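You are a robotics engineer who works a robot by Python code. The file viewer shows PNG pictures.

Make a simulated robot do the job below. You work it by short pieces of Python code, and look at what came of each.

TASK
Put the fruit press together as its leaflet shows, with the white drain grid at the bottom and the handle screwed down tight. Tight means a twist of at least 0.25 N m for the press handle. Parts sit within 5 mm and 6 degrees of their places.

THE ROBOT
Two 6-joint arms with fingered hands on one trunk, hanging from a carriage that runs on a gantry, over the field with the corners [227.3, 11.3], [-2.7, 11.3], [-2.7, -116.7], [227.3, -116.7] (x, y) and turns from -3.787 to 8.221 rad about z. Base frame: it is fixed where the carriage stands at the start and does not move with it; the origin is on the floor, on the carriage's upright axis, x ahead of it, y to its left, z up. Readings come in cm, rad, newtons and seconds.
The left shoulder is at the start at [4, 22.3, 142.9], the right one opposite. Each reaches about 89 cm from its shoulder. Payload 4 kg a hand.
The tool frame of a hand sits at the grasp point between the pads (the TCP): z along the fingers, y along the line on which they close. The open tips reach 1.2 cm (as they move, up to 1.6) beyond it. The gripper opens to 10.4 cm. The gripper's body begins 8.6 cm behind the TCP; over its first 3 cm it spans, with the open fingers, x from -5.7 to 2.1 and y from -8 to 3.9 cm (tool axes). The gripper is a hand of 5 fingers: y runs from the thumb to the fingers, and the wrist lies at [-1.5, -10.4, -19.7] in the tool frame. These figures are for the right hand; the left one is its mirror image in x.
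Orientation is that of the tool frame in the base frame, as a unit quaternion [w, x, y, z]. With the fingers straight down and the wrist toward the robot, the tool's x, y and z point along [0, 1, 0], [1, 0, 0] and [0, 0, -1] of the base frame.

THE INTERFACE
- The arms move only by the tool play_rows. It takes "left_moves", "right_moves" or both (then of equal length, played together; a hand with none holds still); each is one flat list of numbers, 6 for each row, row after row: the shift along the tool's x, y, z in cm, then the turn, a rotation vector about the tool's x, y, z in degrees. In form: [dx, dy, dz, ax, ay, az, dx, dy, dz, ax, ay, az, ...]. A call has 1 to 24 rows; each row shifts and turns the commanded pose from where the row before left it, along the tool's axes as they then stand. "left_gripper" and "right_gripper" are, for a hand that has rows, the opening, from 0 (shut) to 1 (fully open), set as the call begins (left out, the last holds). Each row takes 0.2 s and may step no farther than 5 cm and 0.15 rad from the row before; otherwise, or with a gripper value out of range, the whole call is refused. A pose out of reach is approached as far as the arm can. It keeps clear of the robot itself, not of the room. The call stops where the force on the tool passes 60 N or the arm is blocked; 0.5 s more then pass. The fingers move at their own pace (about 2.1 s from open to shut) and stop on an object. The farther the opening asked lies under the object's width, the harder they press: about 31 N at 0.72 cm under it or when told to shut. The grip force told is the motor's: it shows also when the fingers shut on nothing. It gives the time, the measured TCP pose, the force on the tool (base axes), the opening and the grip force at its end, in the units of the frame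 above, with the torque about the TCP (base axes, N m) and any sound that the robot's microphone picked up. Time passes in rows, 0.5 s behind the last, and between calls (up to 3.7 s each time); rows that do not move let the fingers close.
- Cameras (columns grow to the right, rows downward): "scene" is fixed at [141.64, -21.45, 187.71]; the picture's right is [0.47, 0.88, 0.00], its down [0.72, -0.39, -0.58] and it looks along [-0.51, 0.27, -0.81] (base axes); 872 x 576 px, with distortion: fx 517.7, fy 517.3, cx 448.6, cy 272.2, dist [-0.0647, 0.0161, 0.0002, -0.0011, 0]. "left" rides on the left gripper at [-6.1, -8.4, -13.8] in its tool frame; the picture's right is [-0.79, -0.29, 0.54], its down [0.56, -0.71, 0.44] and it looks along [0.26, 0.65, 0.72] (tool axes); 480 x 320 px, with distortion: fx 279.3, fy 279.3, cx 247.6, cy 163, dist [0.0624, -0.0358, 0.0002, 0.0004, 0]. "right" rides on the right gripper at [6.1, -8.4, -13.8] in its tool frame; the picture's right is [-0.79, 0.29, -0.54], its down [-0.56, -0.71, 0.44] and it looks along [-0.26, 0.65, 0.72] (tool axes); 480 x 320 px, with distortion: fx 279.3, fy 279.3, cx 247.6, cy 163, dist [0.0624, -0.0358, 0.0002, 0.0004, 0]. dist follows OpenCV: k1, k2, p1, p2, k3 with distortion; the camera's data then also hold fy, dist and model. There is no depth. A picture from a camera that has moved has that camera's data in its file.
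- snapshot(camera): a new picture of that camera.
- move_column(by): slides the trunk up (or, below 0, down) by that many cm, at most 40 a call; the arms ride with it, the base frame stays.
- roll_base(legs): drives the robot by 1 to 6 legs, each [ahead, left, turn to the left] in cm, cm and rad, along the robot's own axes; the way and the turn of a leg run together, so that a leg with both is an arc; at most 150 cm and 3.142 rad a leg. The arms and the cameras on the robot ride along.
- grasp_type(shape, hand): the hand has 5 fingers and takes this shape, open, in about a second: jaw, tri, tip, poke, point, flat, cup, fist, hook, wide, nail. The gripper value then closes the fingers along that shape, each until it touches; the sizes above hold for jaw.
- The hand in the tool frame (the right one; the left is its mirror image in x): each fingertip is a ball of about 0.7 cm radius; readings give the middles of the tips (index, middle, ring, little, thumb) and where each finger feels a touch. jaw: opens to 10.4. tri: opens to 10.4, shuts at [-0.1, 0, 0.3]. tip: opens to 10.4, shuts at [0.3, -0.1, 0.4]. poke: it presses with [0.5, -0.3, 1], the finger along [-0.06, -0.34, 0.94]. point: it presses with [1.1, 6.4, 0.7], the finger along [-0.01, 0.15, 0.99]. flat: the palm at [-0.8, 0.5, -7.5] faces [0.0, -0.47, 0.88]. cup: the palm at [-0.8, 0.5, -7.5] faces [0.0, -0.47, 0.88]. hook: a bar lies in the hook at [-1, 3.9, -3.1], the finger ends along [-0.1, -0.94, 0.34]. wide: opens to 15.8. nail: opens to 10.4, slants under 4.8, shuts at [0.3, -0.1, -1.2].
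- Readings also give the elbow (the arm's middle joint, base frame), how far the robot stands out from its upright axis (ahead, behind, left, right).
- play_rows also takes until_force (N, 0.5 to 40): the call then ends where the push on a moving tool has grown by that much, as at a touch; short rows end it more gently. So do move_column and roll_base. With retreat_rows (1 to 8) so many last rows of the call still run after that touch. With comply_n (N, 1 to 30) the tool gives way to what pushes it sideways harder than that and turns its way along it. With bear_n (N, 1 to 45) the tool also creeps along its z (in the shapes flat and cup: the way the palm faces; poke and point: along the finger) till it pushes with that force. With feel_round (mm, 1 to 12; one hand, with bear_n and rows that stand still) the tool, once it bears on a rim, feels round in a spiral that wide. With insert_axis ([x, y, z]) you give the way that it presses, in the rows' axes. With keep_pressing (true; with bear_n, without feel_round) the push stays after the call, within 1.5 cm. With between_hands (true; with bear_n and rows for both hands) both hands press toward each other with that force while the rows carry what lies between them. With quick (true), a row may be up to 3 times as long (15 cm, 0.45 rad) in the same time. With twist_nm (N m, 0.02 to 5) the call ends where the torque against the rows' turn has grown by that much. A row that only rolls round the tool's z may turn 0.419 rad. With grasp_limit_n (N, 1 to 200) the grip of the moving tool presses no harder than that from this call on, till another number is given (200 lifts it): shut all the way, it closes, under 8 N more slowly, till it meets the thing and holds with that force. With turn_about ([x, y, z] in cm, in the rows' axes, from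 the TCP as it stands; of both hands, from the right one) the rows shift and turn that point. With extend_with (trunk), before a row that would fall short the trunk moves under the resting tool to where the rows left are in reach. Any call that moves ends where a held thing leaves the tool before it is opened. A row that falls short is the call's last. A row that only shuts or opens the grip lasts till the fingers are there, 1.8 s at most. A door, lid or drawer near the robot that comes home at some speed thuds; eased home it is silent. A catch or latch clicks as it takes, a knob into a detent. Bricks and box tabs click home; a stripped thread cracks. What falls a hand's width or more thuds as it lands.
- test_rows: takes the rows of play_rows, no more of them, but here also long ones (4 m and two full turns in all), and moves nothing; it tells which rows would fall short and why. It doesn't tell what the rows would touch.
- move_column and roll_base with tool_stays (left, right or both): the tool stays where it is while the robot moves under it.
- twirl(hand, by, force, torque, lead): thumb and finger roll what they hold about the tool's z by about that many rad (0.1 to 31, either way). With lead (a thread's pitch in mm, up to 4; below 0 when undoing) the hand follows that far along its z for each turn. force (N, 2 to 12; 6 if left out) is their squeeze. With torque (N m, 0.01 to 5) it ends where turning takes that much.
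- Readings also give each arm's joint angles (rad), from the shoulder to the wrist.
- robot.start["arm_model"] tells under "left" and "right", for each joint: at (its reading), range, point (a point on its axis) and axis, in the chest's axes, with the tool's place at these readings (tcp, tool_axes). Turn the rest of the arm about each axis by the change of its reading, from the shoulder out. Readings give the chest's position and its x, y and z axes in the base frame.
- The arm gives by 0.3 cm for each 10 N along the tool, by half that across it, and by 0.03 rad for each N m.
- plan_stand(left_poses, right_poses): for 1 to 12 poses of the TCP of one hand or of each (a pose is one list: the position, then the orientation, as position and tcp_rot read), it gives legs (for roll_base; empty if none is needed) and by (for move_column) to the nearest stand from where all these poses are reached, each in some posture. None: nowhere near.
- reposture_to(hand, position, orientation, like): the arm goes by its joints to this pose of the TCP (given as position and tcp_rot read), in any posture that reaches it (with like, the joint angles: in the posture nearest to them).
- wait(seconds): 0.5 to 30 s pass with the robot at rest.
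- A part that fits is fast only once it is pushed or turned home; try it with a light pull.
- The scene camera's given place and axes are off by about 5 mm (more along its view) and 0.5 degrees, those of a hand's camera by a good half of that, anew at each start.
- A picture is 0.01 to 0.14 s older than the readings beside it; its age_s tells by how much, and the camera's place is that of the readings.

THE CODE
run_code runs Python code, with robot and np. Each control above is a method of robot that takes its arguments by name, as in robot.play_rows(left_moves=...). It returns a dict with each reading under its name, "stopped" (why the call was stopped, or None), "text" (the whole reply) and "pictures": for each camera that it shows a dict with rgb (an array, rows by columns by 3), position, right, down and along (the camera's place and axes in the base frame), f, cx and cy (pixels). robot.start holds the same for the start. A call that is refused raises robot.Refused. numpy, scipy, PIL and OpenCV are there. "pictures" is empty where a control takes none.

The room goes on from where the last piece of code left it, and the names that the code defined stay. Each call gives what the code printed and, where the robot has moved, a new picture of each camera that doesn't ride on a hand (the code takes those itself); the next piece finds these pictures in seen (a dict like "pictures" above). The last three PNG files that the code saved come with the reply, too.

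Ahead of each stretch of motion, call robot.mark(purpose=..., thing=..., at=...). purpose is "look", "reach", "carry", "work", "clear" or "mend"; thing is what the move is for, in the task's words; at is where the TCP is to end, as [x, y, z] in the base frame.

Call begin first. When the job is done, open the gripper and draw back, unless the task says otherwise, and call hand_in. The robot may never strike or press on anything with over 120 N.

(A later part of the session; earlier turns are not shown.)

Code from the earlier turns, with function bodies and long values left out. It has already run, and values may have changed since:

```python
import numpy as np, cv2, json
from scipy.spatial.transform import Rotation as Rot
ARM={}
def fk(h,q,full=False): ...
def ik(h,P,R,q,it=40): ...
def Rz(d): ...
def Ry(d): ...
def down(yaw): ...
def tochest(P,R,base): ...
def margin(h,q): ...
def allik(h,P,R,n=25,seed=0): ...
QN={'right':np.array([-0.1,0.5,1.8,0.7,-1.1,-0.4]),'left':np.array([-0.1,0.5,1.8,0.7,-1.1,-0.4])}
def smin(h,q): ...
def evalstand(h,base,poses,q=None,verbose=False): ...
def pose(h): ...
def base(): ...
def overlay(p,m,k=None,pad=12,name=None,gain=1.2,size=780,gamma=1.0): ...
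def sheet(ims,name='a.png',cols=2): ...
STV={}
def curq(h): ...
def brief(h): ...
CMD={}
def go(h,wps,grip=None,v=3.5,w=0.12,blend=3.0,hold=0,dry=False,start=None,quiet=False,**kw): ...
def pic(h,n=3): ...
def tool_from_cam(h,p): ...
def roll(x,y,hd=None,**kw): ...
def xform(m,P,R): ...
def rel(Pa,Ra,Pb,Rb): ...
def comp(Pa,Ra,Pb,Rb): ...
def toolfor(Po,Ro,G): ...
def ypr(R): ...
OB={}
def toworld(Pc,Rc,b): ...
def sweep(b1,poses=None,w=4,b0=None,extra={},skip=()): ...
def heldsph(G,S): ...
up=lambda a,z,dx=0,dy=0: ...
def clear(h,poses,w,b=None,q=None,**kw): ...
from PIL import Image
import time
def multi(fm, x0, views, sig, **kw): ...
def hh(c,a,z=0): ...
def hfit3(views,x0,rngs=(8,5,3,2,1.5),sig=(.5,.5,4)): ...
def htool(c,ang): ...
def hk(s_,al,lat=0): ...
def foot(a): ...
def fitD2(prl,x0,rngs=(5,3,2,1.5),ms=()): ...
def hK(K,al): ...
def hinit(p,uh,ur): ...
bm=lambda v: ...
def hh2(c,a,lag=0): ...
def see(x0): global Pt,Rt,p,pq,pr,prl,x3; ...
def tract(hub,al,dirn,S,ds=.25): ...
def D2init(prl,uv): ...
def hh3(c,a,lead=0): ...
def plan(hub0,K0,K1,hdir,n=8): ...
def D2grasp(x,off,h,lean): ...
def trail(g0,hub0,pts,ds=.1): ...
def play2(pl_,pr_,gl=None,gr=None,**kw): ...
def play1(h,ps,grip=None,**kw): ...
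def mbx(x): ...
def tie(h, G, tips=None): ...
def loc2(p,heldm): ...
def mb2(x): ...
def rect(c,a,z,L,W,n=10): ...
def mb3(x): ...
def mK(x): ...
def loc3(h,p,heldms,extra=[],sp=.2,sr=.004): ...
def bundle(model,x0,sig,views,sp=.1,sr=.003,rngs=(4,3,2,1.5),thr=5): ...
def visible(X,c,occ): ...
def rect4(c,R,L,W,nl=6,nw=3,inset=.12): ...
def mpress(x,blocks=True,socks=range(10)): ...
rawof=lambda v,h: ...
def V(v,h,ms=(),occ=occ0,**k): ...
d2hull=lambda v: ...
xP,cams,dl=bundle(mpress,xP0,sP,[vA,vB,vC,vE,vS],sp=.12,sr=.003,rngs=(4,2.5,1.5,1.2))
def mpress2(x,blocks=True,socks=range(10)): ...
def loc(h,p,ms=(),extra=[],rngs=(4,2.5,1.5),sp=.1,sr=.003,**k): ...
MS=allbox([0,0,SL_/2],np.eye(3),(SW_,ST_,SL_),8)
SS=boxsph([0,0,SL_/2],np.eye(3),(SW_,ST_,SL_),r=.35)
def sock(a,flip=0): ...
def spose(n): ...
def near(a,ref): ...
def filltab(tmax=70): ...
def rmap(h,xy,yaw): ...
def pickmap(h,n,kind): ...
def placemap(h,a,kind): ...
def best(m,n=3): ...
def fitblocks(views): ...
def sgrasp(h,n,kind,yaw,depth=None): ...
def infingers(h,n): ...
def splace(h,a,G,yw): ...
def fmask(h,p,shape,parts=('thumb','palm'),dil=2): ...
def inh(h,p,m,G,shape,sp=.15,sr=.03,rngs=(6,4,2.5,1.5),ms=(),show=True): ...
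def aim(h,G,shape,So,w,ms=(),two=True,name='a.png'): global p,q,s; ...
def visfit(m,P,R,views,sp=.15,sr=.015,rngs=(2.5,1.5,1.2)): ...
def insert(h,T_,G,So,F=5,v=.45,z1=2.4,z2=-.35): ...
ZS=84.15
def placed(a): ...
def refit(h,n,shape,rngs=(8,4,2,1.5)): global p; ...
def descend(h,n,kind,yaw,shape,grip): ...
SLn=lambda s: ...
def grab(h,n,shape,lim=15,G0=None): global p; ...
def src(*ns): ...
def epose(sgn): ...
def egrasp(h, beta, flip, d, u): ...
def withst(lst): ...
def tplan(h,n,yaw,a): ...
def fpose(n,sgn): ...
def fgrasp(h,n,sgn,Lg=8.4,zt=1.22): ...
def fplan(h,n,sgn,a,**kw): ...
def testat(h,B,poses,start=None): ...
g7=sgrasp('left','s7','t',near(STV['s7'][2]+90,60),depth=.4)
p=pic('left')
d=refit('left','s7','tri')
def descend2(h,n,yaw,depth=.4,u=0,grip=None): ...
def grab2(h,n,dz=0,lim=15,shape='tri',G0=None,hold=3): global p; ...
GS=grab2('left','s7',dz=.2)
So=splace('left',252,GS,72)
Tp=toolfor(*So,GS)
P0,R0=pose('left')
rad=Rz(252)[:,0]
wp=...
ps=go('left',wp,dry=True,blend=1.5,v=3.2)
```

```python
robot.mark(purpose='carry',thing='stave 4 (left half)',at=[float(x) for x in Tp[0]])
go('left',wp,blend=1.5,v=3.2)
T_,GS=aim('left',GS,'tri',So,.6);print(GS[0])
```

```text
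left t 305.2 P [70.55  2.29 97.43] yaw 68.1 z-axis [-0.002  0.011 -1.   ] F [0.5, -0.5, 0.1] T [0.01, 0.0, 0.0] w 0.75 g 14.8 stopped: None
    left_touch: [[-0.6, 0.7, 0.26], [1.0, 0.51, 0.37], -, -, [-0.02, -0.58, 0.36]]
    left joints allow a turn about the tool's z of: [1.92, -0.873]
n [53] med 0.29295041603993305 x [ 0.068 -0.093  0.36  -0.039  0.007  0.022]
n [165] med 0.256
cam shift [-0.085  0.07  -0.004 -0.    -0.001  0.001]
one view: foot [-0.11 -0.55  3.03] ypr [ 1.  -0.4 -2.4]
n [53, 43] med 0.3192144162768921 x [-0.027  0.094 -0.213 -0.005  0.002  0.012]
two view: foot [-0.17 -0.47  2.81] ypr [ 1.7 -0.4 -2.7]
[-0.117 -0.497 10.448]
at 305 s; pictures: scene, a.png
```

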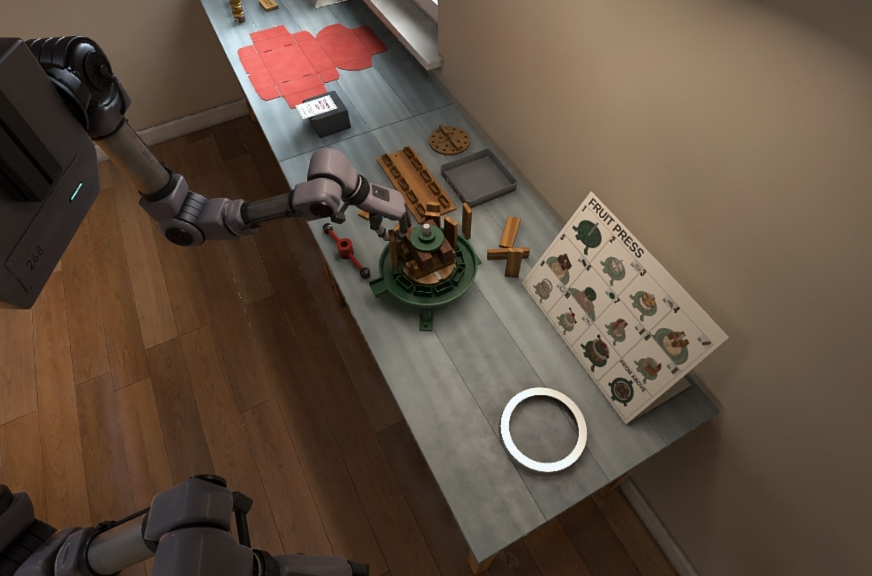

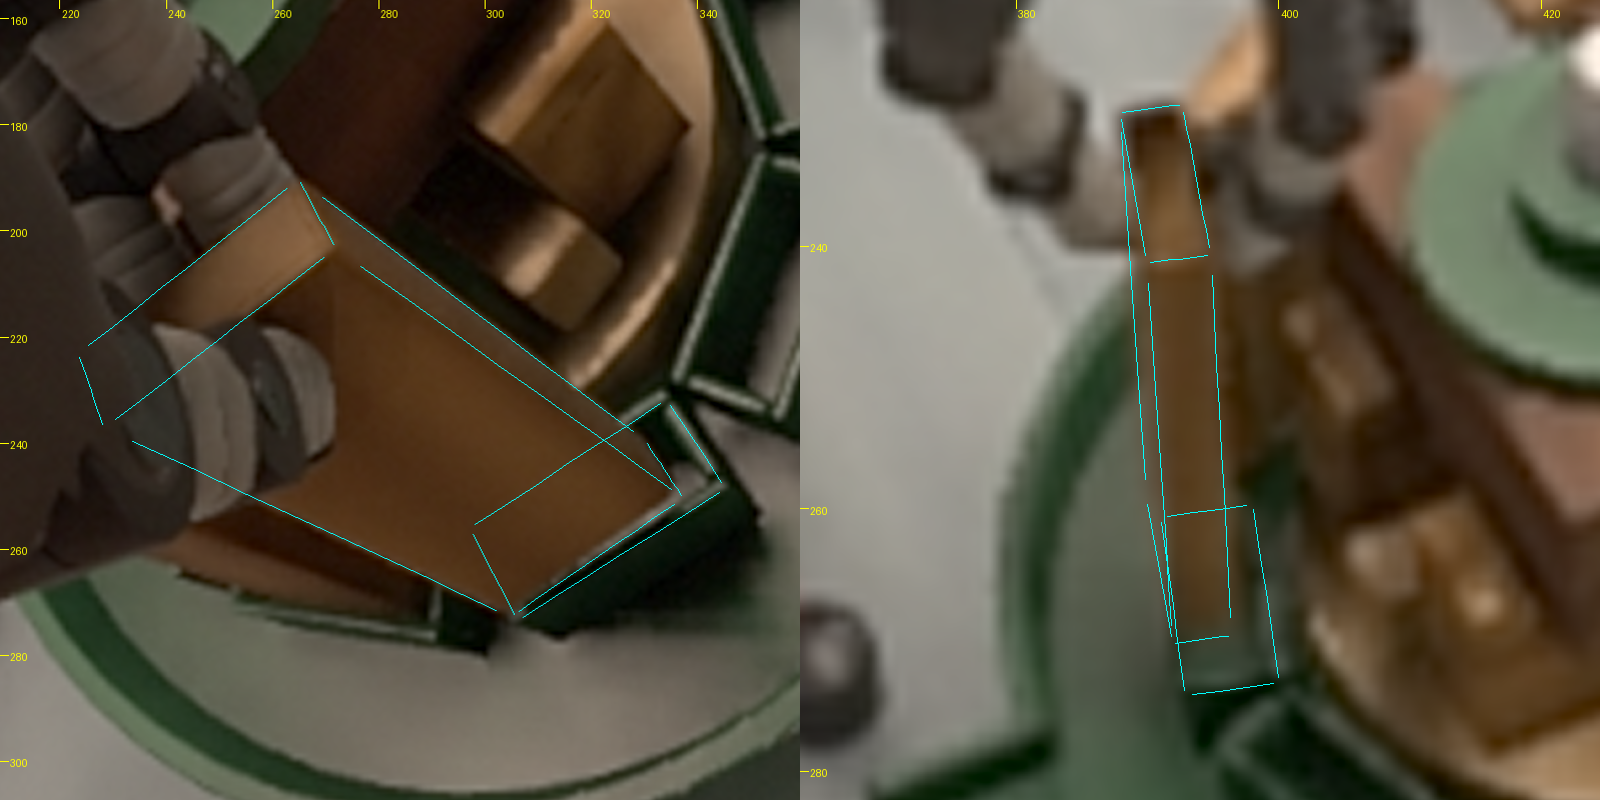

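```python
Tp=toolfor(*So,GS);print(clear('left',[Tp],.7,shape='tri')[:2],clear('left',[Tp],1.6,shape='tri')[:2])
Sx=(So[0]+.05*Rz(252)[:,0],So[1])
r=insert('left',T_,GS,Sx,z1=2.3)
p=pic('left');s=pic('scene');sl=SLn(s);mm=xform(MS,So[0]+[0,0,0],So[1])+rect4(So[0]+[0,0,xP[6]-ZS],So[1],xP[5],xP[4])
sheet([overlay(p,mm,gamma=.7,size=800,pad=25),overlay(sl,mm,gamma=.7,size=800,pad=14)],'a.png')
```

```text
[(1.08, 'D1', 'middle', 0), (1.12, 'disc', 'middle', 0)] [(0.73, 'D1', 'middle', 0), (0.8, 'disc', 'middle', 0)]
left t 307.4 P [70.93  2.23 94.53] yaw 67.0 z-axis [ 0.01   0.059 -0.998] F [-1.0, -0.6, 3.7] T [-0.03, -0.01, -0.04] w 0.75 g 14.8 stopped: None
    left_touch: [[-0.79, 0.76, 0.23], [1.01, 0.46, 0.42], -, -, [0.03, -0.61, 0.28]]
    left joints allow a turn about the tool's z of: [2.094, -0.873]
foot above floor by arm -0.09
[]
at 307 s; pictures: scene, a.png
```

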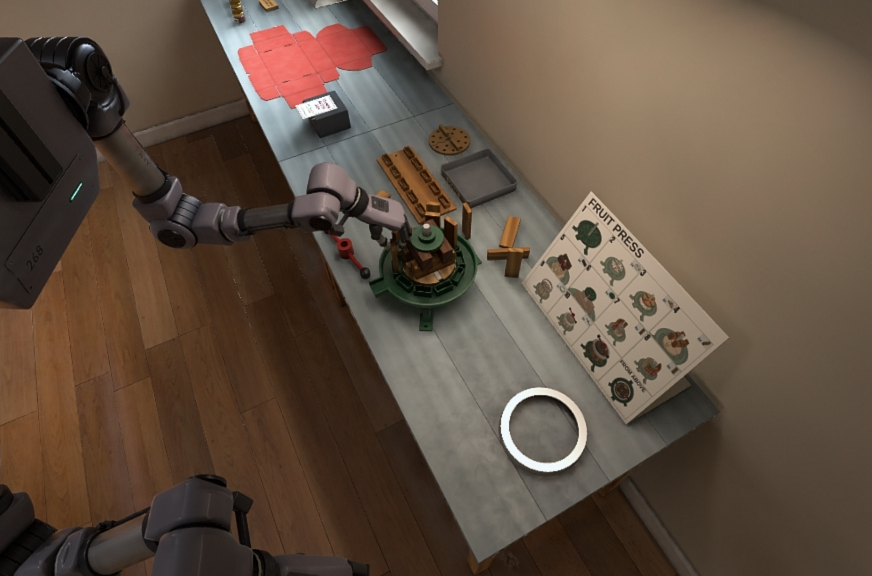

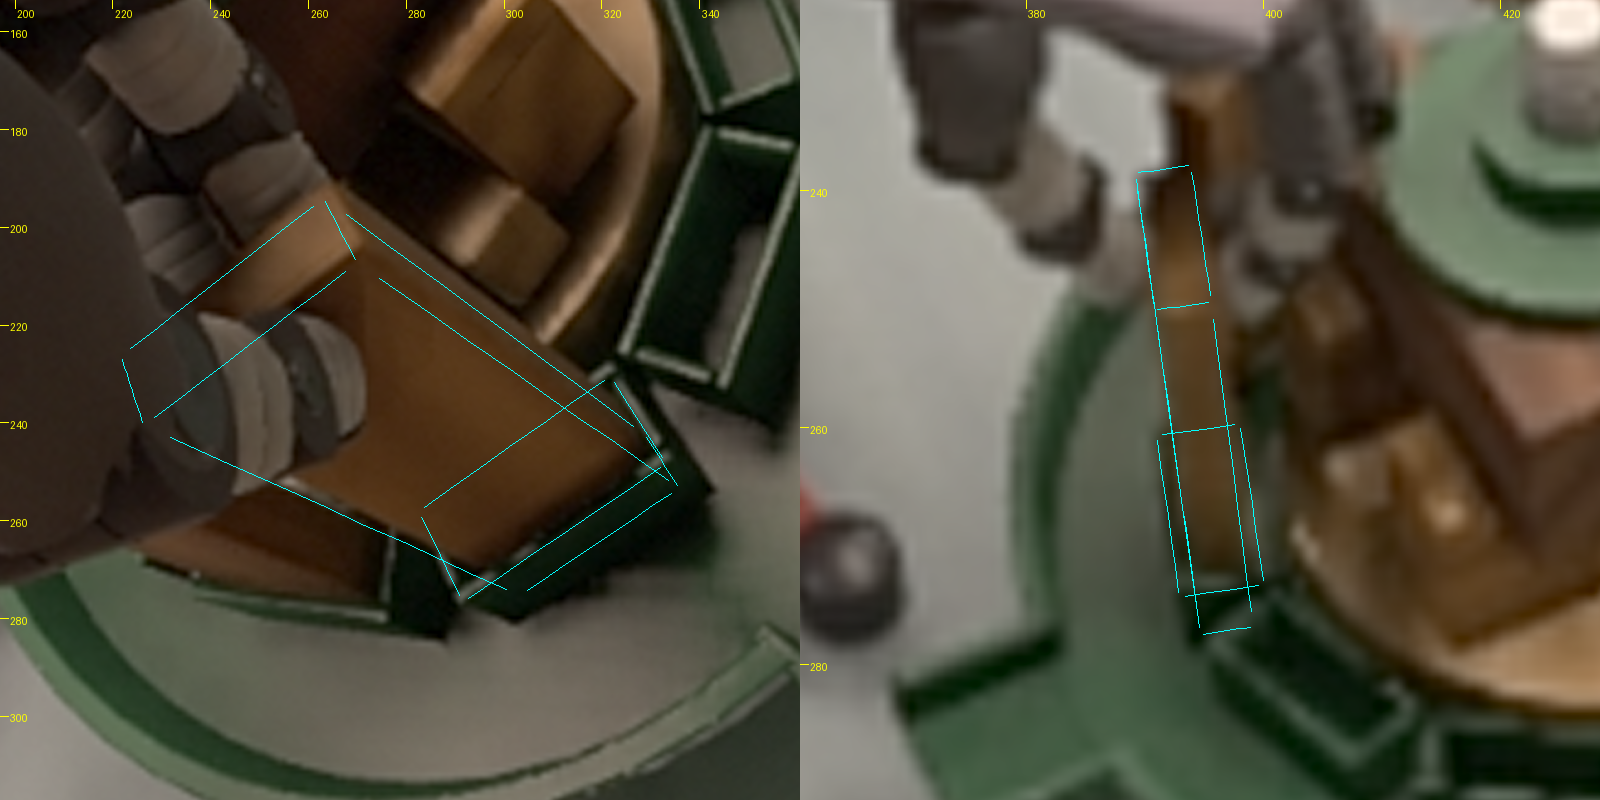

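```python
g3,G3,So3,T3=tplan('right','s3',145,180)
gf2,Gf2,Sf2,Tf2=fplan('right','f2',1,324);gf1,Gf1,Sf1,Tf1=fplan('right','f1',-1,36)
def Rh_(az,pitch):
    # right hand: z towards azimuth az, pitched up from straight down by pitch deg (x from horizontal to up)
    R=down(az-90);return R@Ry(pitch)
print(np.allclose(Rh_(144,90),Tf2[1],atol=1e-3))
sA=[up(g3,8),g3,up(g3,10),up(T3,5),T3]
sB=[up(gf2,6),gf2,(gf2[0]+[0,0,8],gf2[1]),(np.array([55,-4,97.]),Rh_(125,50)),(np.array([78,-5,98.]),Rh_(140,90)),up(Tf2,5),Tf2]
sC=[up(gf1,12),gf1]
t=time.time();o=[]
for x in(35,43,51,59):
  for y in(-50,-42,-34):
    for hd in(80,90,100,110):
      for z in(127,143):
        b=(x,y,hd,z);a=evalstand('right',b,sA)[0]
        if a<.1:continue
        c=evalstand('right',b,sB)[0]
        if c<.05:continue
        o.append((round(min(a,c),2),round(a,2),round(c,2),round(evalstand('right',b,sC)[0],2),b))
for x_ in sorted(o,reverse=True)[:14]:print(x_)
print(time.time()-t)
```

```text
True
4.981513023376465
at 307 s; pictures: none, as the robot has not moved
```

```python
t=time.time()
def scan(h,sq,xs,ys,hs,zs):
    return {(x,y,hd,z):v for x in xs for y in ys for hd in hs for z in zs for v in[evalstand(h,(x,y,hd,z),sq)[0]] if v>0}
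def tops(d,n=10):return [(round(float(v),2),k) for k,v in sorted(d.items(),key=lambda kv:-kv[1])[:n]]
XS=range(20,71,10);YS=(-54,-44,-34);HS=(60,75,90,105,120);ZZ=(127,143)
dA=scan('right',sA,XS,YS,HS,ZZ);print('A',tops(dA,14))
dP=scan('right',sB[:3],XS,YS,HS,ZZ);print('pick f2',tops(dP,14))
dQ=scan('right',sB[-2:],XS,YS,HS,ZZ);print('324',tops(dQ,14));print(time.time()-t)
print('pick+place',tops({k:min(dP[k],dQ[k]) for k in dP if k in dQ}));print('A+pick',tops({k:min(dP[k],dA[k]) for k in dP if k in dA}));print('A+place',tops({k:min(dQ[k],dA[k]) for k in dQ if k in dA}))
```

```text
A [(0.55, (50, -44, 120, 143)), (0.55, (50, -54, 120, 143)), (0.54, (60, -44, 120, 143)), (0.48, (40, -34, 105, 143)), (0.47, (60, -54, 120, 143)), (0.46, (30, -44, 105, 143)), (0.45, (50, -54, 120, 127)), (0.44, (40, -54, 120, 143)), (0.44, (30, -44, 105, 127)), (0.41, (40, -44, 105, 143)), (0.37, (50, -34, 105, 143)), (0.36, (70, -44, 120, 143)), (0.33, (20, -44, 105, 127)), (0.31, (40, -44, 105, 127))]
pick f2 [(0.63, (20, -54, 120, 143)), (0.52, (20, -44, 120, 143)), (0.49, (20, -34, 120, 143)), (0.48, (30, -54, 120, 143)), (0.39, (30, -44, 120, 143)), (0.38, (20, -54, 105, 127)), (0.36, (20, -44, 105, 143)), (0.27, (20, -44, 105, 127)), (0.27, (20, -34, 105, 143)), (0.24, (30, -34, 120, 143)), (0.23, (40, -54, 120, 127)), (0.21, (40, -44, 120, 143)), (0.21, (30, -54, 105, 127)), (0.2, (20, -34, 105, 127))]
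324 [(0.65, (30, -34, 60, 127)), (0.63, (40, -34, 60, 127)), (0.57, (30, -44, 75, 127)), (0.53, (40, -44, 60, 127)), (0.5, (50, -34, 75, 143)), (0.49, (50, -34, 60, 143)), (0.48, (50, -54, 75, 127)), (0.46, (50, -44, 75, 127)), (0.46, (40, -54, 75, 127)), (0.45, (50, -44, 75, 143)), (0.44, (50, -34, 60, 127)), (0.43, (30, -44, 60, 127)), (0.42, (60, -34, 75, 143)), (0.41, (60, -44, 75, 143))]
16.843364000320435
pick+place []
A+pick [(0.31, (20, -44, 105, 143)), (0.27, (20, -44, 105, 127)), (0.23, (20, -34, 105, 143)), (0.23, (40, -54, 120, 127)), (0.18, (20, -54, 120, 127)), (0.16, (50, -54, 120, 127)), (0.16, (30, -44, 105, 143)), (0.14, (20, -44, 120, 143)), (0.13, (40, -44, 120, 143)), (0.09, (50, -44, 120, 143))]
A+place [(0.12, (70, -54, 105, 127)), (0.08, (50, -44, 90, 143)), (0.03, (60, -44, 90, 143))]
at 307 s; pictures: none, as the robot has not moved
```

```python
t=time.time()
XS=range(20,71,10);YS=(-58,-50,-42);HS=(60,75,90,105,120);ZZ=(111,119)
dP=scan('right',sB[:3],XS,YS,HS,ZZ);print('pick f2',tops(dP,8))
dQ={k:evalstand('right',k,sB)[0] for k in dP};print('whole',tops(dQ,12))
print('with A',tops({k:min(v,evalstand('right',k,sA)[0]) for k,v in dQ.items() if v>.1}))
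print('with f1',tops({k:min(v,evalstand('right',k,sC)[0]) for k,v in dQ.items() if v>.1}))
gf2b,Gf2b,Sf2b,Tf2b=fplan('right','f2',-1,324)
XS=range(60,101,10);YS=(-62,-54,-46);HS=(130,145,160);ZZ=(127,143)
dPb=scan('right',[up(gf2b,8),gf2b],XS,YS,HS,ZZ);print('pick b',tops(dPb,8))
for k in list(dPb)[:0]:pass
print('A+pick b',tops({k:min(v,evalstand('right',k,sA)[0]) for k,v in dPb.items()}))
print('+place',tops({k:min(v,evalstand('right',k,sA)[0],evalstand('right',k,sB[-2:])[0]) for k,v in dPb.items()}))
print(time.time()-t)
```

```text
pick f2 [(0.28, (20, -58, 105, 119)), (0.24, (30, -58, 105, 119)), (0.19, (50, -58, 120, 119)), (0.16, (30, -58, 105, 111)), (0.15, (20, -58, 90, 119)), (0.15, (20, -50, 105, 119)), (0.14, (30, -50, 105, 119)), (0.13, (20, -58, 90, 111))]
whole [(-1.0, (20, -58, 90, 111)), (-1.0, (20, -58, 90, 119)), (-1.0, (20, -58, 105, 111)), (-1.0, (20, -58, 105, 119)), (-1.0, (20, -58, 120, 119)), (-1.0, (20, -50, 90, 111)), (-1.0, (20, -50, 90, 119)), (-1.0, (20, -50, 105, 119)), (-1.0, (20, -42, 105, 119)), (-1.0, (30, -58, 105, 111)), (-1.0, (30, -58, 105, 119)), (-1.0, (30, -58, 120, 119))]
with A []
with f1 []
pick b [(0.75, (70, -46, 160, 143)), (0.72, (60, -46, 160, 143)), (0.66, (60, -46, 145, 143)), (0.59, (70, -46, 145, 143)), (0.56, (70, -54, 160, 127)), (0.56, (60, -54, 160, 143)), (0.56, (70, -62, 160, 127)), (0.53, (80, -54, 160, 127))]
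A+pick b [(0.46, (60, -46, 130, 143)), (0.4, (80, -54, 145, 127)), (0.28, (70, -54, 130, 127)), (0.23, (90, -46, 145, 127)), (0.17, (70, -46, 130, 127)), (0.17, (60, -54, 130, 127)), (0.16, (80, -46, 145, 127)), (0.1, (80, -46, 130, 127)), (0.01, (60, -62, 130, 127)), (-1.0, (60, -62, 145, 127))]
+place [(-1.0, (60, -62, 130, 127)), (-1.0, (60, -62, 145, 127)), (-1.0, (60, -62, 160, 127)), (-1.0, (60, -54, 130, 127)), (-1.0, (60, -54, 145, 127)), (-1.0, (60, -54, 145, 143)), (-1.0, (60, -54, 160, 143)), (-1.0, (60, -46, 130, 127)), (-1.0, (60, -46, 130, 143)), (-1.0, (60, -46, 145, 127))]
16.0851411819458
at 307 s; pictures: none, as the robot has not moved
```

```python
print(gf2,QN,ARM['right'].keys())
for b in[(30,-44,75,127),(30,-44,75,143),(40,-44,75,135),(50,-44,75,143),(80,-60,145,143)]:
    print(b)
    for nm,T in(('pick',gf2),('pickb',gf2b),('place',Tf2)):
        print('  ',nm,[(q.round(2).tolist(),round(margin('right',q),2),round(smin('right',q),2)) for q in allik('right',*tochest(*T,b),n=20)])
```

```text
(array([41.527, 10.615, 79.34 ]), array([[-0.502,  0.865,  0.   ],
       [ 0.865,  0.502,  0.   ],
       [ 0.   ,  0.   , -1.   ]])) {'right': array([-0.1,  0.5,  1.8,  0.7, -1.1, -0.4]), 'left': array([-0.1,  0.5,  1.8,  0.7, -1.1, -0.4])} dict_keys(['q0', 'lim', 'pt', 'ax', 'tcp', 'R'])
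(30, -44, 75, 127)
   pick []
   pickb [([0.79, -0.15, 0.57, -2.74, 1.77, 0.91], np.float64(0.12), np.float64(0.17)), ([0.77, -0.34, 0.76, 0.33, -1.88, -2.03], np.float64(0.06), np.float64(0.19))]
   place [([0.3, 0.48, 0.85, -0.82, 0.93, 2.71], np.float64(0.3), np.float64(0.25)), ([0.25, 0.64, 1.22, 2.22, -0.77, -0.05], np.float64(0.64), np.float64(0.23))]
(30, -44, 75, 143)
   pick []
   pickb []
   place []
(40, -44, 75, 135)
   pick []
   pickb []
   place [([0.2, 0.28, 0.86, -0.81, 0.87, 2.49], np.float64(0.51), np.float64(0.26)), ([0.16, 0.43, 1.24, 2.17, -0.71, -0.23], np.float64(0.69), np.float64(0.21))]
(50, -44, 75, 143)
   pick []
   pickb []
   place [([0.21, 0.08, 0.65, -0.75, 0.91, 2.18], np.float64(0.48), np.float64(0.2)), ([0.16, 0.22, 1.03, 2.22, -0.76, -0.54], np.float64(0.63), np.float64(0.18))]
(80, -60, 145, 143)
   pick []
   pickb []
   place [([-0.41, 0.43, 1.47, 1.42, 0.77, 0.76], np.float64(0.74), np.float64(0.21))]
at 307 s; pictures: none, as the robot has not moved
```

```python
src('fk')
def fkb(h,Q):
    A=ARM[h];N=len(Q);Rr=np.tile(np.eye(3),(N,1,1));tt=np.zeros((N,3));pts=[];axs=[]
    for i in range(6):
        a=A['ax'][i];pt=A['pt'][i];pts.append(Rr@pt+tt);axs.append(Rr@a)
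        Ri=Rot.from_rotvec((Q[:,i]-A['q0'][i])[:,None]*a).as_matrix()
        tt=tt+np.einsum('nij,nj->ni',Rr,pt-Ri@pt);Rr=Rr@Ri
    return Rr@A['tcp']+tt,Rr@A['R'],np.stack(pts,1),np.stack(axs,1)
q_=curq('left');print(fk('left',q_)[0],fkb('left',q_[None])[0])
def ikb(h,P,R,Q,it=30):
    lim=ARM[h]['lim'];Q=Q.copy()
    for k in range(it):
        p_,r_,pts,axs=fkb(h,Q);e=np.c_[(P-p_)/30,Rot.from_matrix(R@r_.transpose(0,2,1)).as_rotvec()]
        J=np.concatenate([np.cross(axs,p_[:,None]-pts)/30,axs],2).transpose(0,2,1)
        if k==it-1:break
        dq=np.einsum('nji,nj->ni',J,np.linalg.solve(J@J.transpose(0,2,1)+1e-4*np.eye(6),e[...,None])[...,0])
        dq*=np.minimum(1,.5/np.maximum(np.abs(dq).max(1),1e-9))[:,None];Q=np.clip(Q+dq,lim[:,0],lim[:,1])
    ok=np.abs(e).max(1)<1e-3;l2=lim.copy();l2[1,0]=-.33
    sc=np.minimum(np.minimum(Q-l2[:,0],l2[:,1]-Q).min(1),2.5*np.linalg.svd(J,compute_uv=False)[:,-1])
    return np.where(ok,sc,-1),Q
BS=np.array([(x,y,hd,z) for x in range(10,131,6) for y in(-56,-48,-40,-32,-24) for hd in range(40,171,10) for z in(127,143)],float)
def smap(h,T,BS_=None,seeds=((.5,-1,-.3),(2.1,-.9,-.5),(-.8,.9,2),(1.4,.8,.7),(-1.5,-1,1.5))):
    B_=BS if BS_ is None else BS_;Rb=Rot.from_euler('z',B_[:,2],degrees=True).as_matrix().transpose(0,2,1)
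    P=np.einsum('nij,nj->ni',Rb,T[0]-B_[:,[0,1,3]]);R=Rb@T[1];S=-np.ones(len(B_));QQ=np.zeros((len(B_),6))
    W_=P+R@np.array([0,-10.4,-19.7]);near_=np.linalg.norm(W_-ARM[h]['pt'][1],axis=1)<70
    for sd in seeds:
        sc,Q=ikb(h,P[near_],R[near_],np.tile([0,.4,1.4,*sd],(near_.sum(),1)),it=20);i=np.where(near_)[0];b_=sc>S[i];S[i[b_]]=sc[b_];QQ[i[b_]]=Q[b_]
    return S,QQ
def tp(m,n=5):return [(round(float(m[i]),2),*BS[i].astype(int).tolist()) for i in np.argsort(-m)[:n]]
t=time.time();MP={};MP['R324']=smap('right',Tf2);print(tp(MP['R324'][0]),time.time()-t,len(BS))
```

```text
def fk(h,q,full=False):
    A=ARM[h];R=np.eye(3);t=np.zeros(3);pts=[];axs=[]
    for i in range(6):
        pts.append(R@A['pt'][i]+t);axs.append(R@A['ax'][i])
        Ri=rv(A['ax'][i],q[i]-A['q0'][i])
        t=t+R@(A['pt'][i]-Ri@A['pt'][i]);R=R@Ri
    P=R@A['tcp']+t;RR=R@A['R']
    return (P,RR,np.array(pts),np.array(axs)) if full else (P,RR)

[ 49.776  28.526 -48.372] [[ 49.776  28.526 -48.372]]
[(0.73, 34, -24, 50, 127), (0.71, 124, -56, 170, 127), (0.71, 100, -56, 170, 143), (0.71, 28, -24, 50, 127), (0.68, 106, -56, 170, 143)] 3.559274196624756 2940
at 307 s; pictures: none, as the robot has not moved
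```

```python
t=time.time()
def flipx(T):return T[0],T[1]@Rz(180)
MP['R36']=smap('right',Tf1);MP['R324i']=smap('right',flipx(Tf2));MP['R36i']=smap('right',flipx(Tf1))
MP['L324u']=smap('left',Tf2);MP['L36u']=smap('left',Tf1);MP['L324']=smap('left',flipx(Tf2))
for h in('left','right'):
    for n in('f1','f2'):
        for sg in(1,-1):
            g=fgrasp(h,n,sg);MP[h[0].upper()+n+'_%d'%(round(ypr(g[1])[0]-90)%360)]=smap(h,g,seeds=((.5,-1,-.3),(-1,-1,1.5),(1,-1.4,-1.6)))
MP['Rs3']=smap('right',g3,seeds=((.5,-1,-.3),));MP['R180']=smap('right',T3,seeds=((.5,-1,-.3),))
for k in MP:print(k,int((MP[k][0]>.25).sum()),tp(MP[k][0],4))
print(time.time()-t)
```

```text
R324 558 [(0.73, 34, -24, 50, 127), (0.71, 124, -56, 170, 127), (0.71, 100, -56, 170, 143), (0.71, 28, -24, 50, 127)]
R36 416 [(0.78, 88, -40, 120, 127), (0.74, 82, -32, 110, 127), (0.73, 70, -24, 100, 127), (0.73, 76, -32, 110, 127)]
R324i 512 [(0.89, 106, -56, 150, 127), (0.88, 100, -56, 140, 127), (0.88, 88, -56, 130, 127), (0.86, 82, -48, 120, 127)]
R36i 7 [(0.42, 106, -24, 170, 127), (0.41, 100, -24, 170, 127), (0.35, 112, -24, 170, 127), (0.33, 94, -24, 160, 127)]
L324u 291 [(0.74, 106, -56, 60, 127), (0.73, 118, -48, 70, 143), (0.73, 124, -40, 80, 143), (0.72, 106, -56, 50, 143)]
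L36u 50 [(0.46, 130, -40, 80, 127), (0.45, 130, -24, 90, 127), (0.45, 130, -32, 70, 143), (0.45, 130, -24, 80, 143)]
L324 49 [(0.45, 130, -32, 90, 143), (0.44, 130, -48, 90, 127), (0.43, 130, -24, 90, 143), (0.43, 130, -40, 90, 143)]
Lf1_45 212 [(0.91, 88, -32, 60, 127), (0.9, 64, -40, 40, 127), (0.85, 76, -40, 50, 127), (0.85, 94, -32, 70, 127)]
Lf1_225 0 [(0.23, 118, -24, 50, 127), (0.22, 118, -24, 40, 127), (0.21, 106, -24, 70, 127), (0.2, 112, -24, 40, 127)]
Lf2_210 145 [(0.64, 100, -24, 90, 143), (0.63, 100, -24, 70, 143), (0.63, 100, -24, 80, 143), (0.59, 94, -32, 80, 143)]
Lf2_30 391 [(0.83, 82, -24, 90, 143), (0.81, 76, -24, 90, 143), (0.81, 70, -56, 70, 127), (0.81, 82, -32, 90, 143)]
Rf1_225 88 [(0.69, 94, -24, 160, 127), (0.65, 106, -24, 170, 127), (0.64, 82, -24, 150, 127), (0.59, 112, -24, 170, 127)]
Rf1_45 292 [(0.88, 34, -24, 130, 143), (0.85, 22, -24, 110, 127), (0.83, 40, -24, 130, 143), (0.83, 16, -24, 100, 127)]
Rf2_30 254 [(0.86, 10, -48, 130, 143), (0.81, 22, -56, 150, 143), (0.79, 22, -56, 140, 143), (0.77, 16, -56, 140, 143)]
Rf2_210 447 [(0.88, 46, -40, 140, 143), (0.82, 52, -40, 150, 143), (0.82, 40, -40, 140, 143), (0.81, 28, -40, 130, 143)]
Rs3 517 [(0.87, 28, -32, 100, 143), (0.87, 94, -40, 170, 143), (0.87, 76, -48, 150, 143), (0.86, 46, -40, 120, 143)]
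R180 354 [(0.86, 106, -48, 170, 143), (0.85, 100, -48, 160, 143), (0.85, 88, -56, 150, 143), (0.83, 112, -48, 170, 143)]
19.214977741241455
at 307 s; pictures: none, as the robot has not moved
```

```python
def mn(*ks):return np.minimum.reduce([MP[k][0] for k in ks])
for ks in[('Rs3','R180','Rf2_210'),('Rs3','R180','Rf2_210','R324'),('Rs3','R180','Rf2_210','R324i'),('Rs3','R180','Rf2_210','R36'),('Rs3','R180','Rf2_30'),('Rf2_210','R324'),('Rf2_210','R324i'),('Rf2_210','R36'),('Rf2_30','R324'),('Rf1_45','R324'),('Rf1_45','R36'),('Rf1_225','R36'),('Lf1_45','L324u'),('Lf2_30','L324u'),('Lf1_45','L36u'),('R36','R324'),('R36','Lf1_45','L324u'),('R36','Lf1_45')]:
    print(ks,tp(mn(*ks),4))
```

```text
('Rs3', 'R180', 'Rf2_210') [(0.57, 34, -40, 110, 143), (0.55, 40, -40, 110, 143), (0.53, 28, -40, 110, 143), (0.53, 40, -48, 120, 143)]
('Rs3', 'R180', 'Rf2_210', 'R324') [(0.47, 40, -32, 110, 143), (0.47, 40, -40, 110, 143), (0.46, 58, -48, 130, 143), (0.45, 34, -24, 100, 143)]
('Rs3', 'R180', 'Rf2_210', 'R324i') [(0.4, 64, -56, 130, 127), (0.39, 64, -40, 140, 143), (0.38, 82, -40, 150, 143), (0.35, 70, -40, 140, 143)]
('Rs3', 'R180', 'Rf2_210', 'R36') [(0.44, 88, -48, 150, 127), (0.4, 76, -48, 140, 127), (0.38, 94, -32, 170, 143), (0.34, 88, -32, 160, 143)]
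('Rs3', 'R180', 'Rf2_30') [(0.39, 28, -48, 120, 143), (0.38, 10, -32, 100, 143), (0.38, 16, -40, 110, 143), (0.37, 34, -56, 120, 127)]
('Rf2_210', 'R324') [(0.47, 40, -32, 110, 143), (0.47, 40, -40, 110, 143), (0.46, 34, -24, 100, 143), (0.46, 46, -48, 130, 143)]
('Rf2_210', 'R324i') [(0.46, 70, -48, 150, 143), (0.41, 64, -40, 140, 143), (0.4, 64, -56, 130, 127), (0.38, 82, -40, 150, 143)]
('Rf2_210', 'R36') [(0.48, 94, -32, 170, 143), (0.46, 76, -32, 160, 143), (0.44, 88, -48, 150, 127), (0.41, 88, -32, 170, 143)]
('Rf2_30', 'R324') [(0.37, 52, -56, 150, 143), (0.35, 46, -48, 140, 143), (0.34, 40, -40, 140, 143), (0.32, 52, -56, 160, 143)]
('Rf1_45', 'R324') [(0.42, 34, -24, 110, 143), (0.39, 40, -24, 100, 143), (0.37, 34, -24, 100, 143), (0.35, 22, -24, 80, 127)]
('Rf1_45', 'R36') [(0.49, 70, -24, 140, 143), (0.49, 82, -24, 150, 143), (0.47, 64, -40, 130, 127), (0.46, 76, -32, 160, 143)]
('Rf1_225', 'R36') [(0.49, 82, -24, 150, 143), (0.48, 106, -24, 160, 127), (0.46, 70, -24, 140, 143), (0.44, 112, -24, 160, 127)]
('Lf1_45', 'L324u') [(0.39, 112, -24, 100, 127), (0.39, 112, -32, 80, 127), (0.38, 100, -40, 50, 127), (0.38, 88, -48, 40, 127)]
('Lf2_30', 'L324u') [(0.33, 76, -56, 40, 143), (0.29, 70, -56, 40, 143), (0.29, 106, -32, 80, 127), (0.27, 112, -24, 90, 127)]
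('Lf1_45', 'L36u') [(0.29, 124, -24, 80, 127), (0.28, 118, -24, 80, 127), (0.25, 112, -32, 80, 127), (0.2, 112, -24, 80, 127)]
('R36', 'R324') [(0.5, 124, -48, 170, 127), (0.44, 130, -48, 170, 127), (0.42, 112, -48, 160, 127), (0.41, 118, -48, 170, 127)]
('R36', 'Lf1_45', 'L324u') [(-0.01, 100, -32, 90, 127), (-0.05, 106, -24, 100, 127), (-1.0, 130, -32, 140, 127), (-1.0, 130, -32, 140, 143)]
('R36', 'Lf1_45') [(0.22, 76, -32, 80, 127), (0.21, 88, -24, 90, 143), (0.18, 82, -24, 90, 143), (0.17, 70, -32, 70, 127)]
at 307 s; pictures: none, as the robot has not moved
```

```python
for b in[(40,-32,110,143),(40,-40,110,143),(34,-24,100,143),(58,-48,130,143),(64,-40,140,143),(70,-48,150,143),(70,-24,140,143),(64,-40,130,127),(76,-32,160,143)]:
    i=np.where((BS==b).all(1))[0][0];print(b)
    for k in('Rs3','R180','Rf2_210','R324','R324i','Rf1_45','R36'):
        if MP[k][0][i]>0:print('   ',k,round(MP[k][0][i],2),MP[k][1][i].round(2))
```

```text
(40, -32, 110, 143)
    Rs3 0.73 [-0.17  0.47  1.78  0.82 -1.04 -0.61]
    R180 0.49 [-0.49  1.07  2.01  1.5  -0.94 -1.08]
    Rf2_210 0.53 [ 0.01  0.2   1.2  -2.3   1.43  1.15]
    R324 0.47 [-0.68  0.5   1.12  0.41  1.08  1.79]
(40, -40, 110, 143)
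    Rs3 0.77 [ 0.1   0.44  1.5   0.86 -1.1  -0.74]
    R180 0.72 [-0.12  0.84  1.75  1.42 -1.29 -1.17]
    Rf2_210 0.55 [ 0.26  0.22  0.87 -2.3   1.42  1.06]
    R324 0.47 [-0.49  0.54  1.    0.35  1.    1.87]
(34, -24, 100, 143)
    Rs3 0.63 [-0.24  0.46  1.88  0.87 -1.11 -0.75]
    R180 0.45 [-0.53  1.09  2.06  1.54 -1.   -1.21]
    Rf2_210 0.49 [-0.13  0.17  1.36 -2.37  1.52  1.06]
    R324 0.46 [-0.59  0.54  0.89  0.19  1.26  1.96]
    Rf1_45 0.37 [ 0.49  0.15  0.5  -0.61 -0.67  1.33]
(58, -48, 130, 143)
    Rs3 0.8 [ 0.12  0.47  1.42  0.72 -0.95 -0.42]
    R180 0.71 [-0.21  0.89  1.79  1.34 -1.03 -0.85]
    Rf2_210 0.46 [ 0.45  0.13  0.87  0.79 -1.32 -1.66]
    R324 0.48 [-0.67  0.45  1.45  0.95  0.84  1.26]
(64, -40, 140, 143)
    Rs3 0.76 [-0.22  0.51  1.75  0.5  -0.86 -0.  ]
    R180 0.39 [-0.72  1.12  2.11  1.03 -0.53 -0.31]
    Rf2_210 0.44 [ 0.15  0.11  1.29  0.75 -1.28 -1.39]
    R324 0.29 [-0.86  0.24  1.6   0.96  0.98  1.11]
    R324i 0.41 [-0.74  0.59  0.98 -0.26  1.55 -1.12]
(70, -48, 150, 143)
    Rs3 0.77 [-0.16  0.68  1.53  0.63 -0.74  0.09]
    R180 0.13 [-0.85  1.39  1.93  1.2  -0.2  -0.18]
    Rf2_210 0.59 [ 0.34  0.3   0.97  0.95 -1.17 -1.44]
    R324 0.34 [-0.82  0.35  1.61  1.28  1.04  0.96]
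    R324i 0.46 [-0.69  0.61  0.89 -0.11  1.53 -1.11]
(70, -24, 140, 143)
    Rs3 0.3 [-0.36 -0.03  1.99  0.05 -0.99 -0.12]
    R180 0.12 [-0.64  0.19  2.4   0.5  -1.2  -0.59]
    Rf2_210 0.06 [-0.02 -0.27  1.45  0.36 -1.24 -1.35]
    R324 0.13 [-0.94 -0.2   1.54  0.47  1.08  1.21]
    R324i 0.19 [-0.97  0.32  1.34 -0.46  1.33 -1.26]
    Rf1_45 0.49 [ 0.19  0.16  0.98 -0.52 -1.25  1.81]
    R36 0.56 [-0.6   0.5   0.95 -0.35  1.45  2.05]
(64, -40, 130, 127)
    Rs3 0.46 [ 0.07  0.43  2.05  0.52 -1.42 -0.04]
    Rf2_210 0.24 [ 0.25 -0.08  1.68  0.57 -1.76 -1.22]
    Rf1_45 0.6 [ 0.65  0.27  0.77 -0.43 -1.29  1.42]
    R36 0.47 [-0.42  0.92  1.04 -0.25  1.43  2.45]
(76, -32, 160, 143)
    Rs3 0.6 [-0.5   0.48  1.91  0.08 -0.81  0.58]
    R180 0.17 [-0.98  0.89  2.25  0.23 -0.51  0.42]
    Rf2_210 0.46 [-0.    0.13  1.46  0.69 -1.08 -1.06]
    R324 0.2 [-0.93 -0.13  1.64  0.92  1.16  0.97]
    R324i 0.13 [-1.02  0.29  1.34 -0.12  1.29 -1.39]
    Rf1_45 0.62 [ 0.14  0.47  0.83 -0.16 -1.21  1.95]
    R36 0.46 [-0.67  0.51  0.8   0.    1.51  1.96]
at 307 s; pictures: none, as the robot has not moved
```

```python
S1=(57,-48,129,142.9)
print(evalstand('right',S1,sA)[0],testat('right',S1,sA+[up(T3,6),up(gf2b,15),gf2b]))
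P0,R0=pose('left');CMD.clear()
robot.mark(purpose='clear',thing='stave 4 (left half)',at=[float(x) for x in P0+[-4,-5,13]])
go('left',[(P0+[0,-.05,.1],R0)],grip=.16,hold=1);placed(252)
P0,R0=CMD['left']
go('left',[(P0+[0,-.3,4],R0),(P0+[-5,-5,14],down(62))],blend=1.5)
sweep(S1)
p=pic('left');Image.fromarray(p['rgb']).resize((960,640)).save('a.png')
```

```text
0.5022731879775371 ['every row is in reach']
left t 308.2 P [71.09  2.22 94.34] yaw 66.9 z-axis [ 0.009  0.053 -0.999] F [-0.3, -0.7, -0.5] T [0.0, 0.04, 0.02] w 1.21 g 0.0 stopped: None
    left joints allow a turn about the tool's z of: [2.094, -0.873]
left t 310.2 P [ 66.14  -2.88 108.46] yaw 61.8 z-axis [-0.004  0.001 -1.   ] F [-0.2, 0.1, 0.6] T [-0.01, -0.04, 0.03] w 1.75 g 0.1 stopped: None
    left joints allow a turn about the tool's z of: [1.745, -0.698]
sweep left [(12.96, 'k252', 'index', 0), (13.04, 'k216', 'middle', 0), (13.07, 'spindle', 'index', 0)]
sweep right [(8.86, 'spindle', 'thumb', 0), (11.2, 'boss', 'thumb', 0), (12.46, 'disc', 'thumb', 0)]
Traceback (most recent call last):
  File "code225", line 9, in <module>
    p=pic('left');Image.fromarray(p['rgb']).resize((960,640)).save('a.png')
                  ~~~~~~~~~~~~~~~^^^^^^^^^^
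TypeError: Cannot handle this data type: (1, 1, 3), <f4
at 310 s; pictures: scene
```

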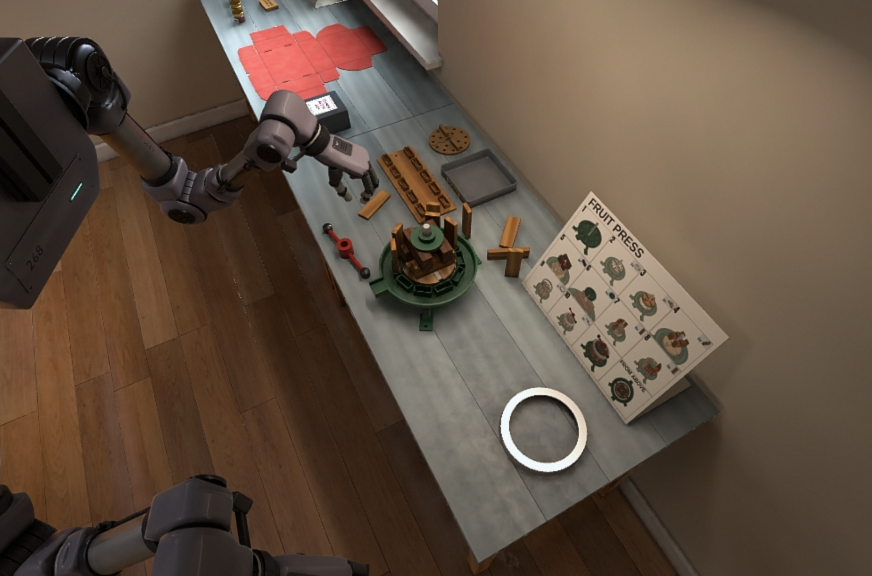

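```python
p=pic('left');q=loc('left',p,[])
mm=sum([xform(MS,*sock(a)) for a in(108,144,216,252)],[]);overlay(q,mm,name='a.png',gamma=.7,size=900,pad=20)
def jpath(h,B,q0,q1,n=20):
    return [toworld(*fk(h,q0+(q1-q0)*t),B) for t in np.linspace(0,1,n+1)[1:]]
def ikat(h,B,T,seed):
    q_,ok=ik(h,*tochest(*T,B),np.array(seed,float),80);assert ok;return q_
for B in[S1,(55,-50,125,142.9),(60,-52,132,142.9)]:
    qa=ikat('right',B,up(gf2b,15),[.45,.13,.87,.79,-1.32,-1.66]);qb=ikat('right',B,up(Tf2,9,3,-3),[-.67,.45,1.45,.95,.84,1.26])
    ps=jpath('right',B,qa,qb,16);print(B,qa.round(2),qb.round(2))
    print(np.array([p_[0] for p_ in ps[::2]]).round(1).tolist())
    print(clear('right',ps,3.2,extra=heldsph(Gf2b,SS),skip=('f2','s3'))[:3])
    print(testat('right',B,[up(gf2b,15)]+ps+[up(Tf2,4),Tf2]))
```

```text
n [205] med 0.205
cam shift [-0.02   0.069  0.018  0.001 -0.001  0.001]
(57, -48, 129, 142.9) [ 0.32  0.18  1.54  0.82 -1.71 -1.28] [-1.05  0.75  1.86  1.35  1.01  1.05]
[[45.4, 4.9, 91.9], [47.9, 4.8, 88.3], [51.2, 4.8, 86.3], [55.4, 5.0, 85.9], [60.5, 5.2, 87.2], [66.3, 5.0, 89.9], [72.9, 4.4, 94.0], [79.8, 3.0, 99.0]]
[(-3.1, 'k252', 'wrist', 7), (-3.04, 'D1', 'palm', 9), (-2.28, 'L1', 'little', 9)]
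['every row is in reach']
(55, -50, 125, 142.9) [ 0.41  0.15  1.41  0.8  -1.74 -1.37] [-0.97  0.81  1.8   1.34  0.93  1.1 ]
[[45.8, 5.2, 91.7], [49.1, 5.3, 87.7], [53.1, 5.6, 85.4], [57.7, 5.9, 84.9], [62.9, 6.0, 86.3], [68.4, 5.7, 89.3], [74.3, 4.8, 93.7], [80.3, 3.1, 99.0]]
[(-3.78, 'k252', 'wrist', 7), (-3.42, 'k216', 'wrist', 6), (-3.09, 'D1', 'palm', 9)]
['every row is in reach']
(60, -52, 132, 142.9) [ 0.43  0.23  1.35  0.85 -1.66 -1.31] [-1.    0.79  1.86  1.46  1.    0.98]
[[45.6, 5.1, 91.9], [48.3, 5.2, 88.2], [51.8, 5.5, 86.3], [56.1, 5.7, 86.1], [61.1, 5.7, 87.6], [66.8, 5.4, 90.5], [73.1, 4.6, 94.5], [79.8, 3.0, 99.2]]
[(-3.51, 'k252', 'wrist', 7), (-2.84, 'D1', 'palm', 9), (-2.73, 'k216', 'wrist', 6)]
['every row is in reach']
at 310 s; pictures: scene, a.png
```

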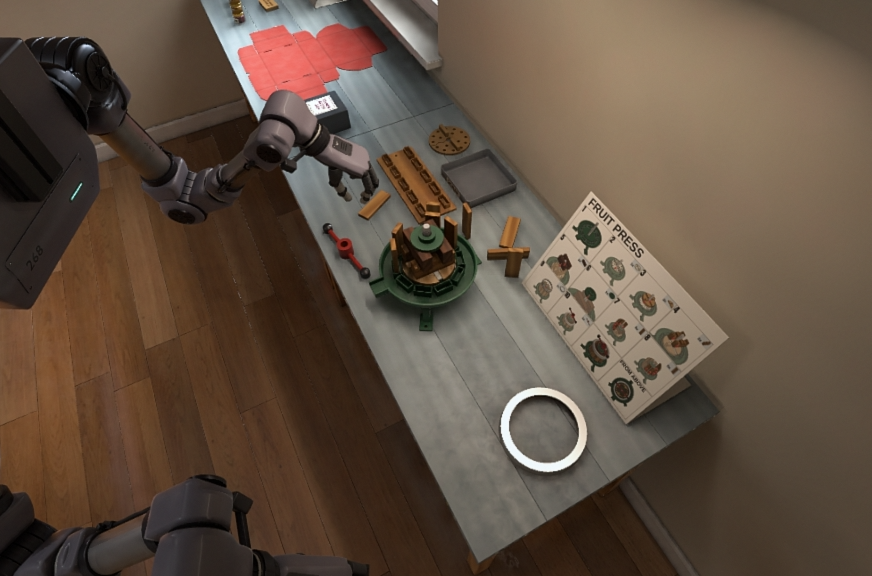

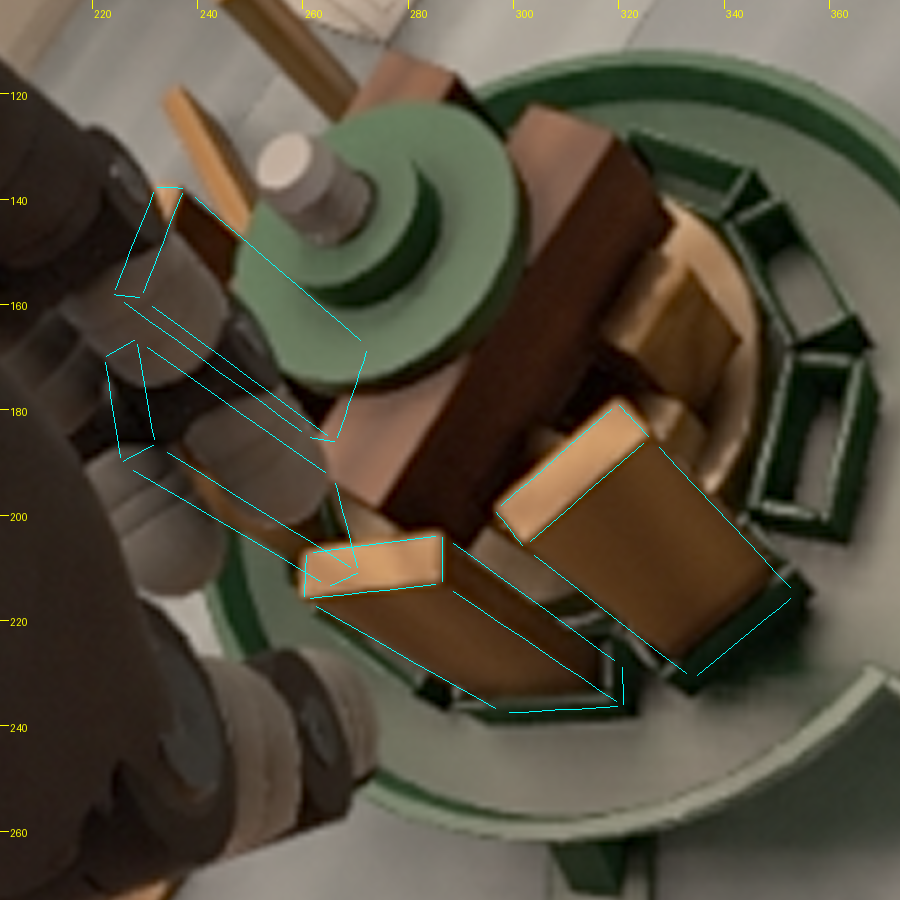

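```python
B2=np.array([(x,y,hd,142.9) for x in range(40,71,3) for y in range(-58,-39,3) for hd in range(108,141,4)],float)
ms_=[smap('right',T,B2,seeds=(sd,))[0] for T,sd in((g3,(.7,-1,-.4)),(up(g3,12),(.7,-1,-.4)),(up(T3,6),(1.3,-1,-.9)),(T3,(1.3,-1,-.9)),(gf2b,(.8,-1.3,-1.6)),(up(gf2b,14),(.8,-1.6,-1.3)),(up(Tf2,5.5,3,-3),(1.1,.9,1.1)),(Tf2,(.95,.84,1.26)))]
m_=np.minimum.reduce(ms_)
for i in np.argsort(-m_)[:8]:print(B2[i],[round(m[i],2) for m in ms_])
```

```text
[ 43.  -52.  124.  142.9] [np.float64(0.64), np.float64(0.72), np.float64(0.42), np.float64(0.59), np.float64(0.37), np.float64(0.3), np.float64(0.37), np.float64(0.34)]
[ 61.  -46.  124.  142.9] [np.float64(0.59), np.float64(0.67), np.float64(0.58), np.float64(0.68), np.float64(0.3), np.float64(0.29), np.float64(0.31), np.float64(0.5)]
[ 64.  -46.  128.  142.9] [np.float64(0.61), np.float64(0.69), np.float64(0.54), np.float64(0.69), np.float64(0.32), np.float64(0.31), np.float64(0.29), np.float64(0.51)]
[ 46.  -52.  124.  142.9] [np.float64(0.67), np.float64(0.8), np.float64(0.49), np.float64(0.64), np.float64(0.32), np.float64(0.28), np.float64(0.35), np.float64(0.4)]
[ 46.  -49.  124.  142.9] [np.float64(0.76), np.float64(0.77), np.float64(0.34), np.float64(0.61), np.float64(0.56), np.float64(0.28), np.float64(0.28), np.float64(0.44)]
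[ 52.  -52.  128.  142.9] [np.float64(0.73), np.float64(0.84), np.float64(0.47), np.float64(0.67), np.float64(0.3), np.float64(0.32), np.float64(0.28), np.float64(0.46)]
[ 55.  -49.  124.  142.9] [np.float64(0.73), np.float64(0.75), np.float64(0.66), np.float64(0.76), np.float64(0.35), np.float64(0.28), np.float64(0.31), np.float64(0.48)]
[ 49.  -52.  128.  142.9] [np.float64(0.7), np.float64(0.76), np.float64(0.36), np.float64(0.6), np.float64(0.39), np.float64(0.33), np.float64(0.27), np.float64(0.44)]
at 310 s; pictures: none, as the robot has not moved
```

```python
S1=(58,-47,124,142.9);print(testat('right',S1,sA+[up(T3,6),up(gf2b,15),gf2b]))
robot.mark(purpose='reach',thing='stave 5 (left half)',at=[float(x) for x in g3[0]])
roll(*S1[:3]);brief('right')
wp=[up(g3,8),up(g3,3.5)];ps=go('right',wp,dry=True);print(clear('right',ps,5.2,b=base(),q=curq('right'))[:3],clear('right',[g3],2.8)[:3])
```

```text
['every row is in reach']
base [ 57.79 -46.99 124.28 143.  ] None []
right t 313.5 P [ 62.62  16.76 109.11] yaw 124.3 z-axis [ 0.003 -0.001 -1.   ] F [0.3, -0.7, -0.9] T [-0.01, 0.0, 0.03] w 5.2 g 0.0 stopped: None
rows 7 ok True (np.float64(0.52), np.float64(0.3), array([ 0.205,  0.372,  1.487,  0.63 , -1.104, -0.442]))
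[(3.22, 's3', 'index', 6), (3.45, 'k144', 'thumb', 6), (5.52, 'D2', 'thumb', 6)] [(0.84, 's3', 'thumb', 0), (2.63, 'k144', 'thumb', 0), (3.06, 'rim', 'thumb', 0)]
at 314 s; pictures: scene
```

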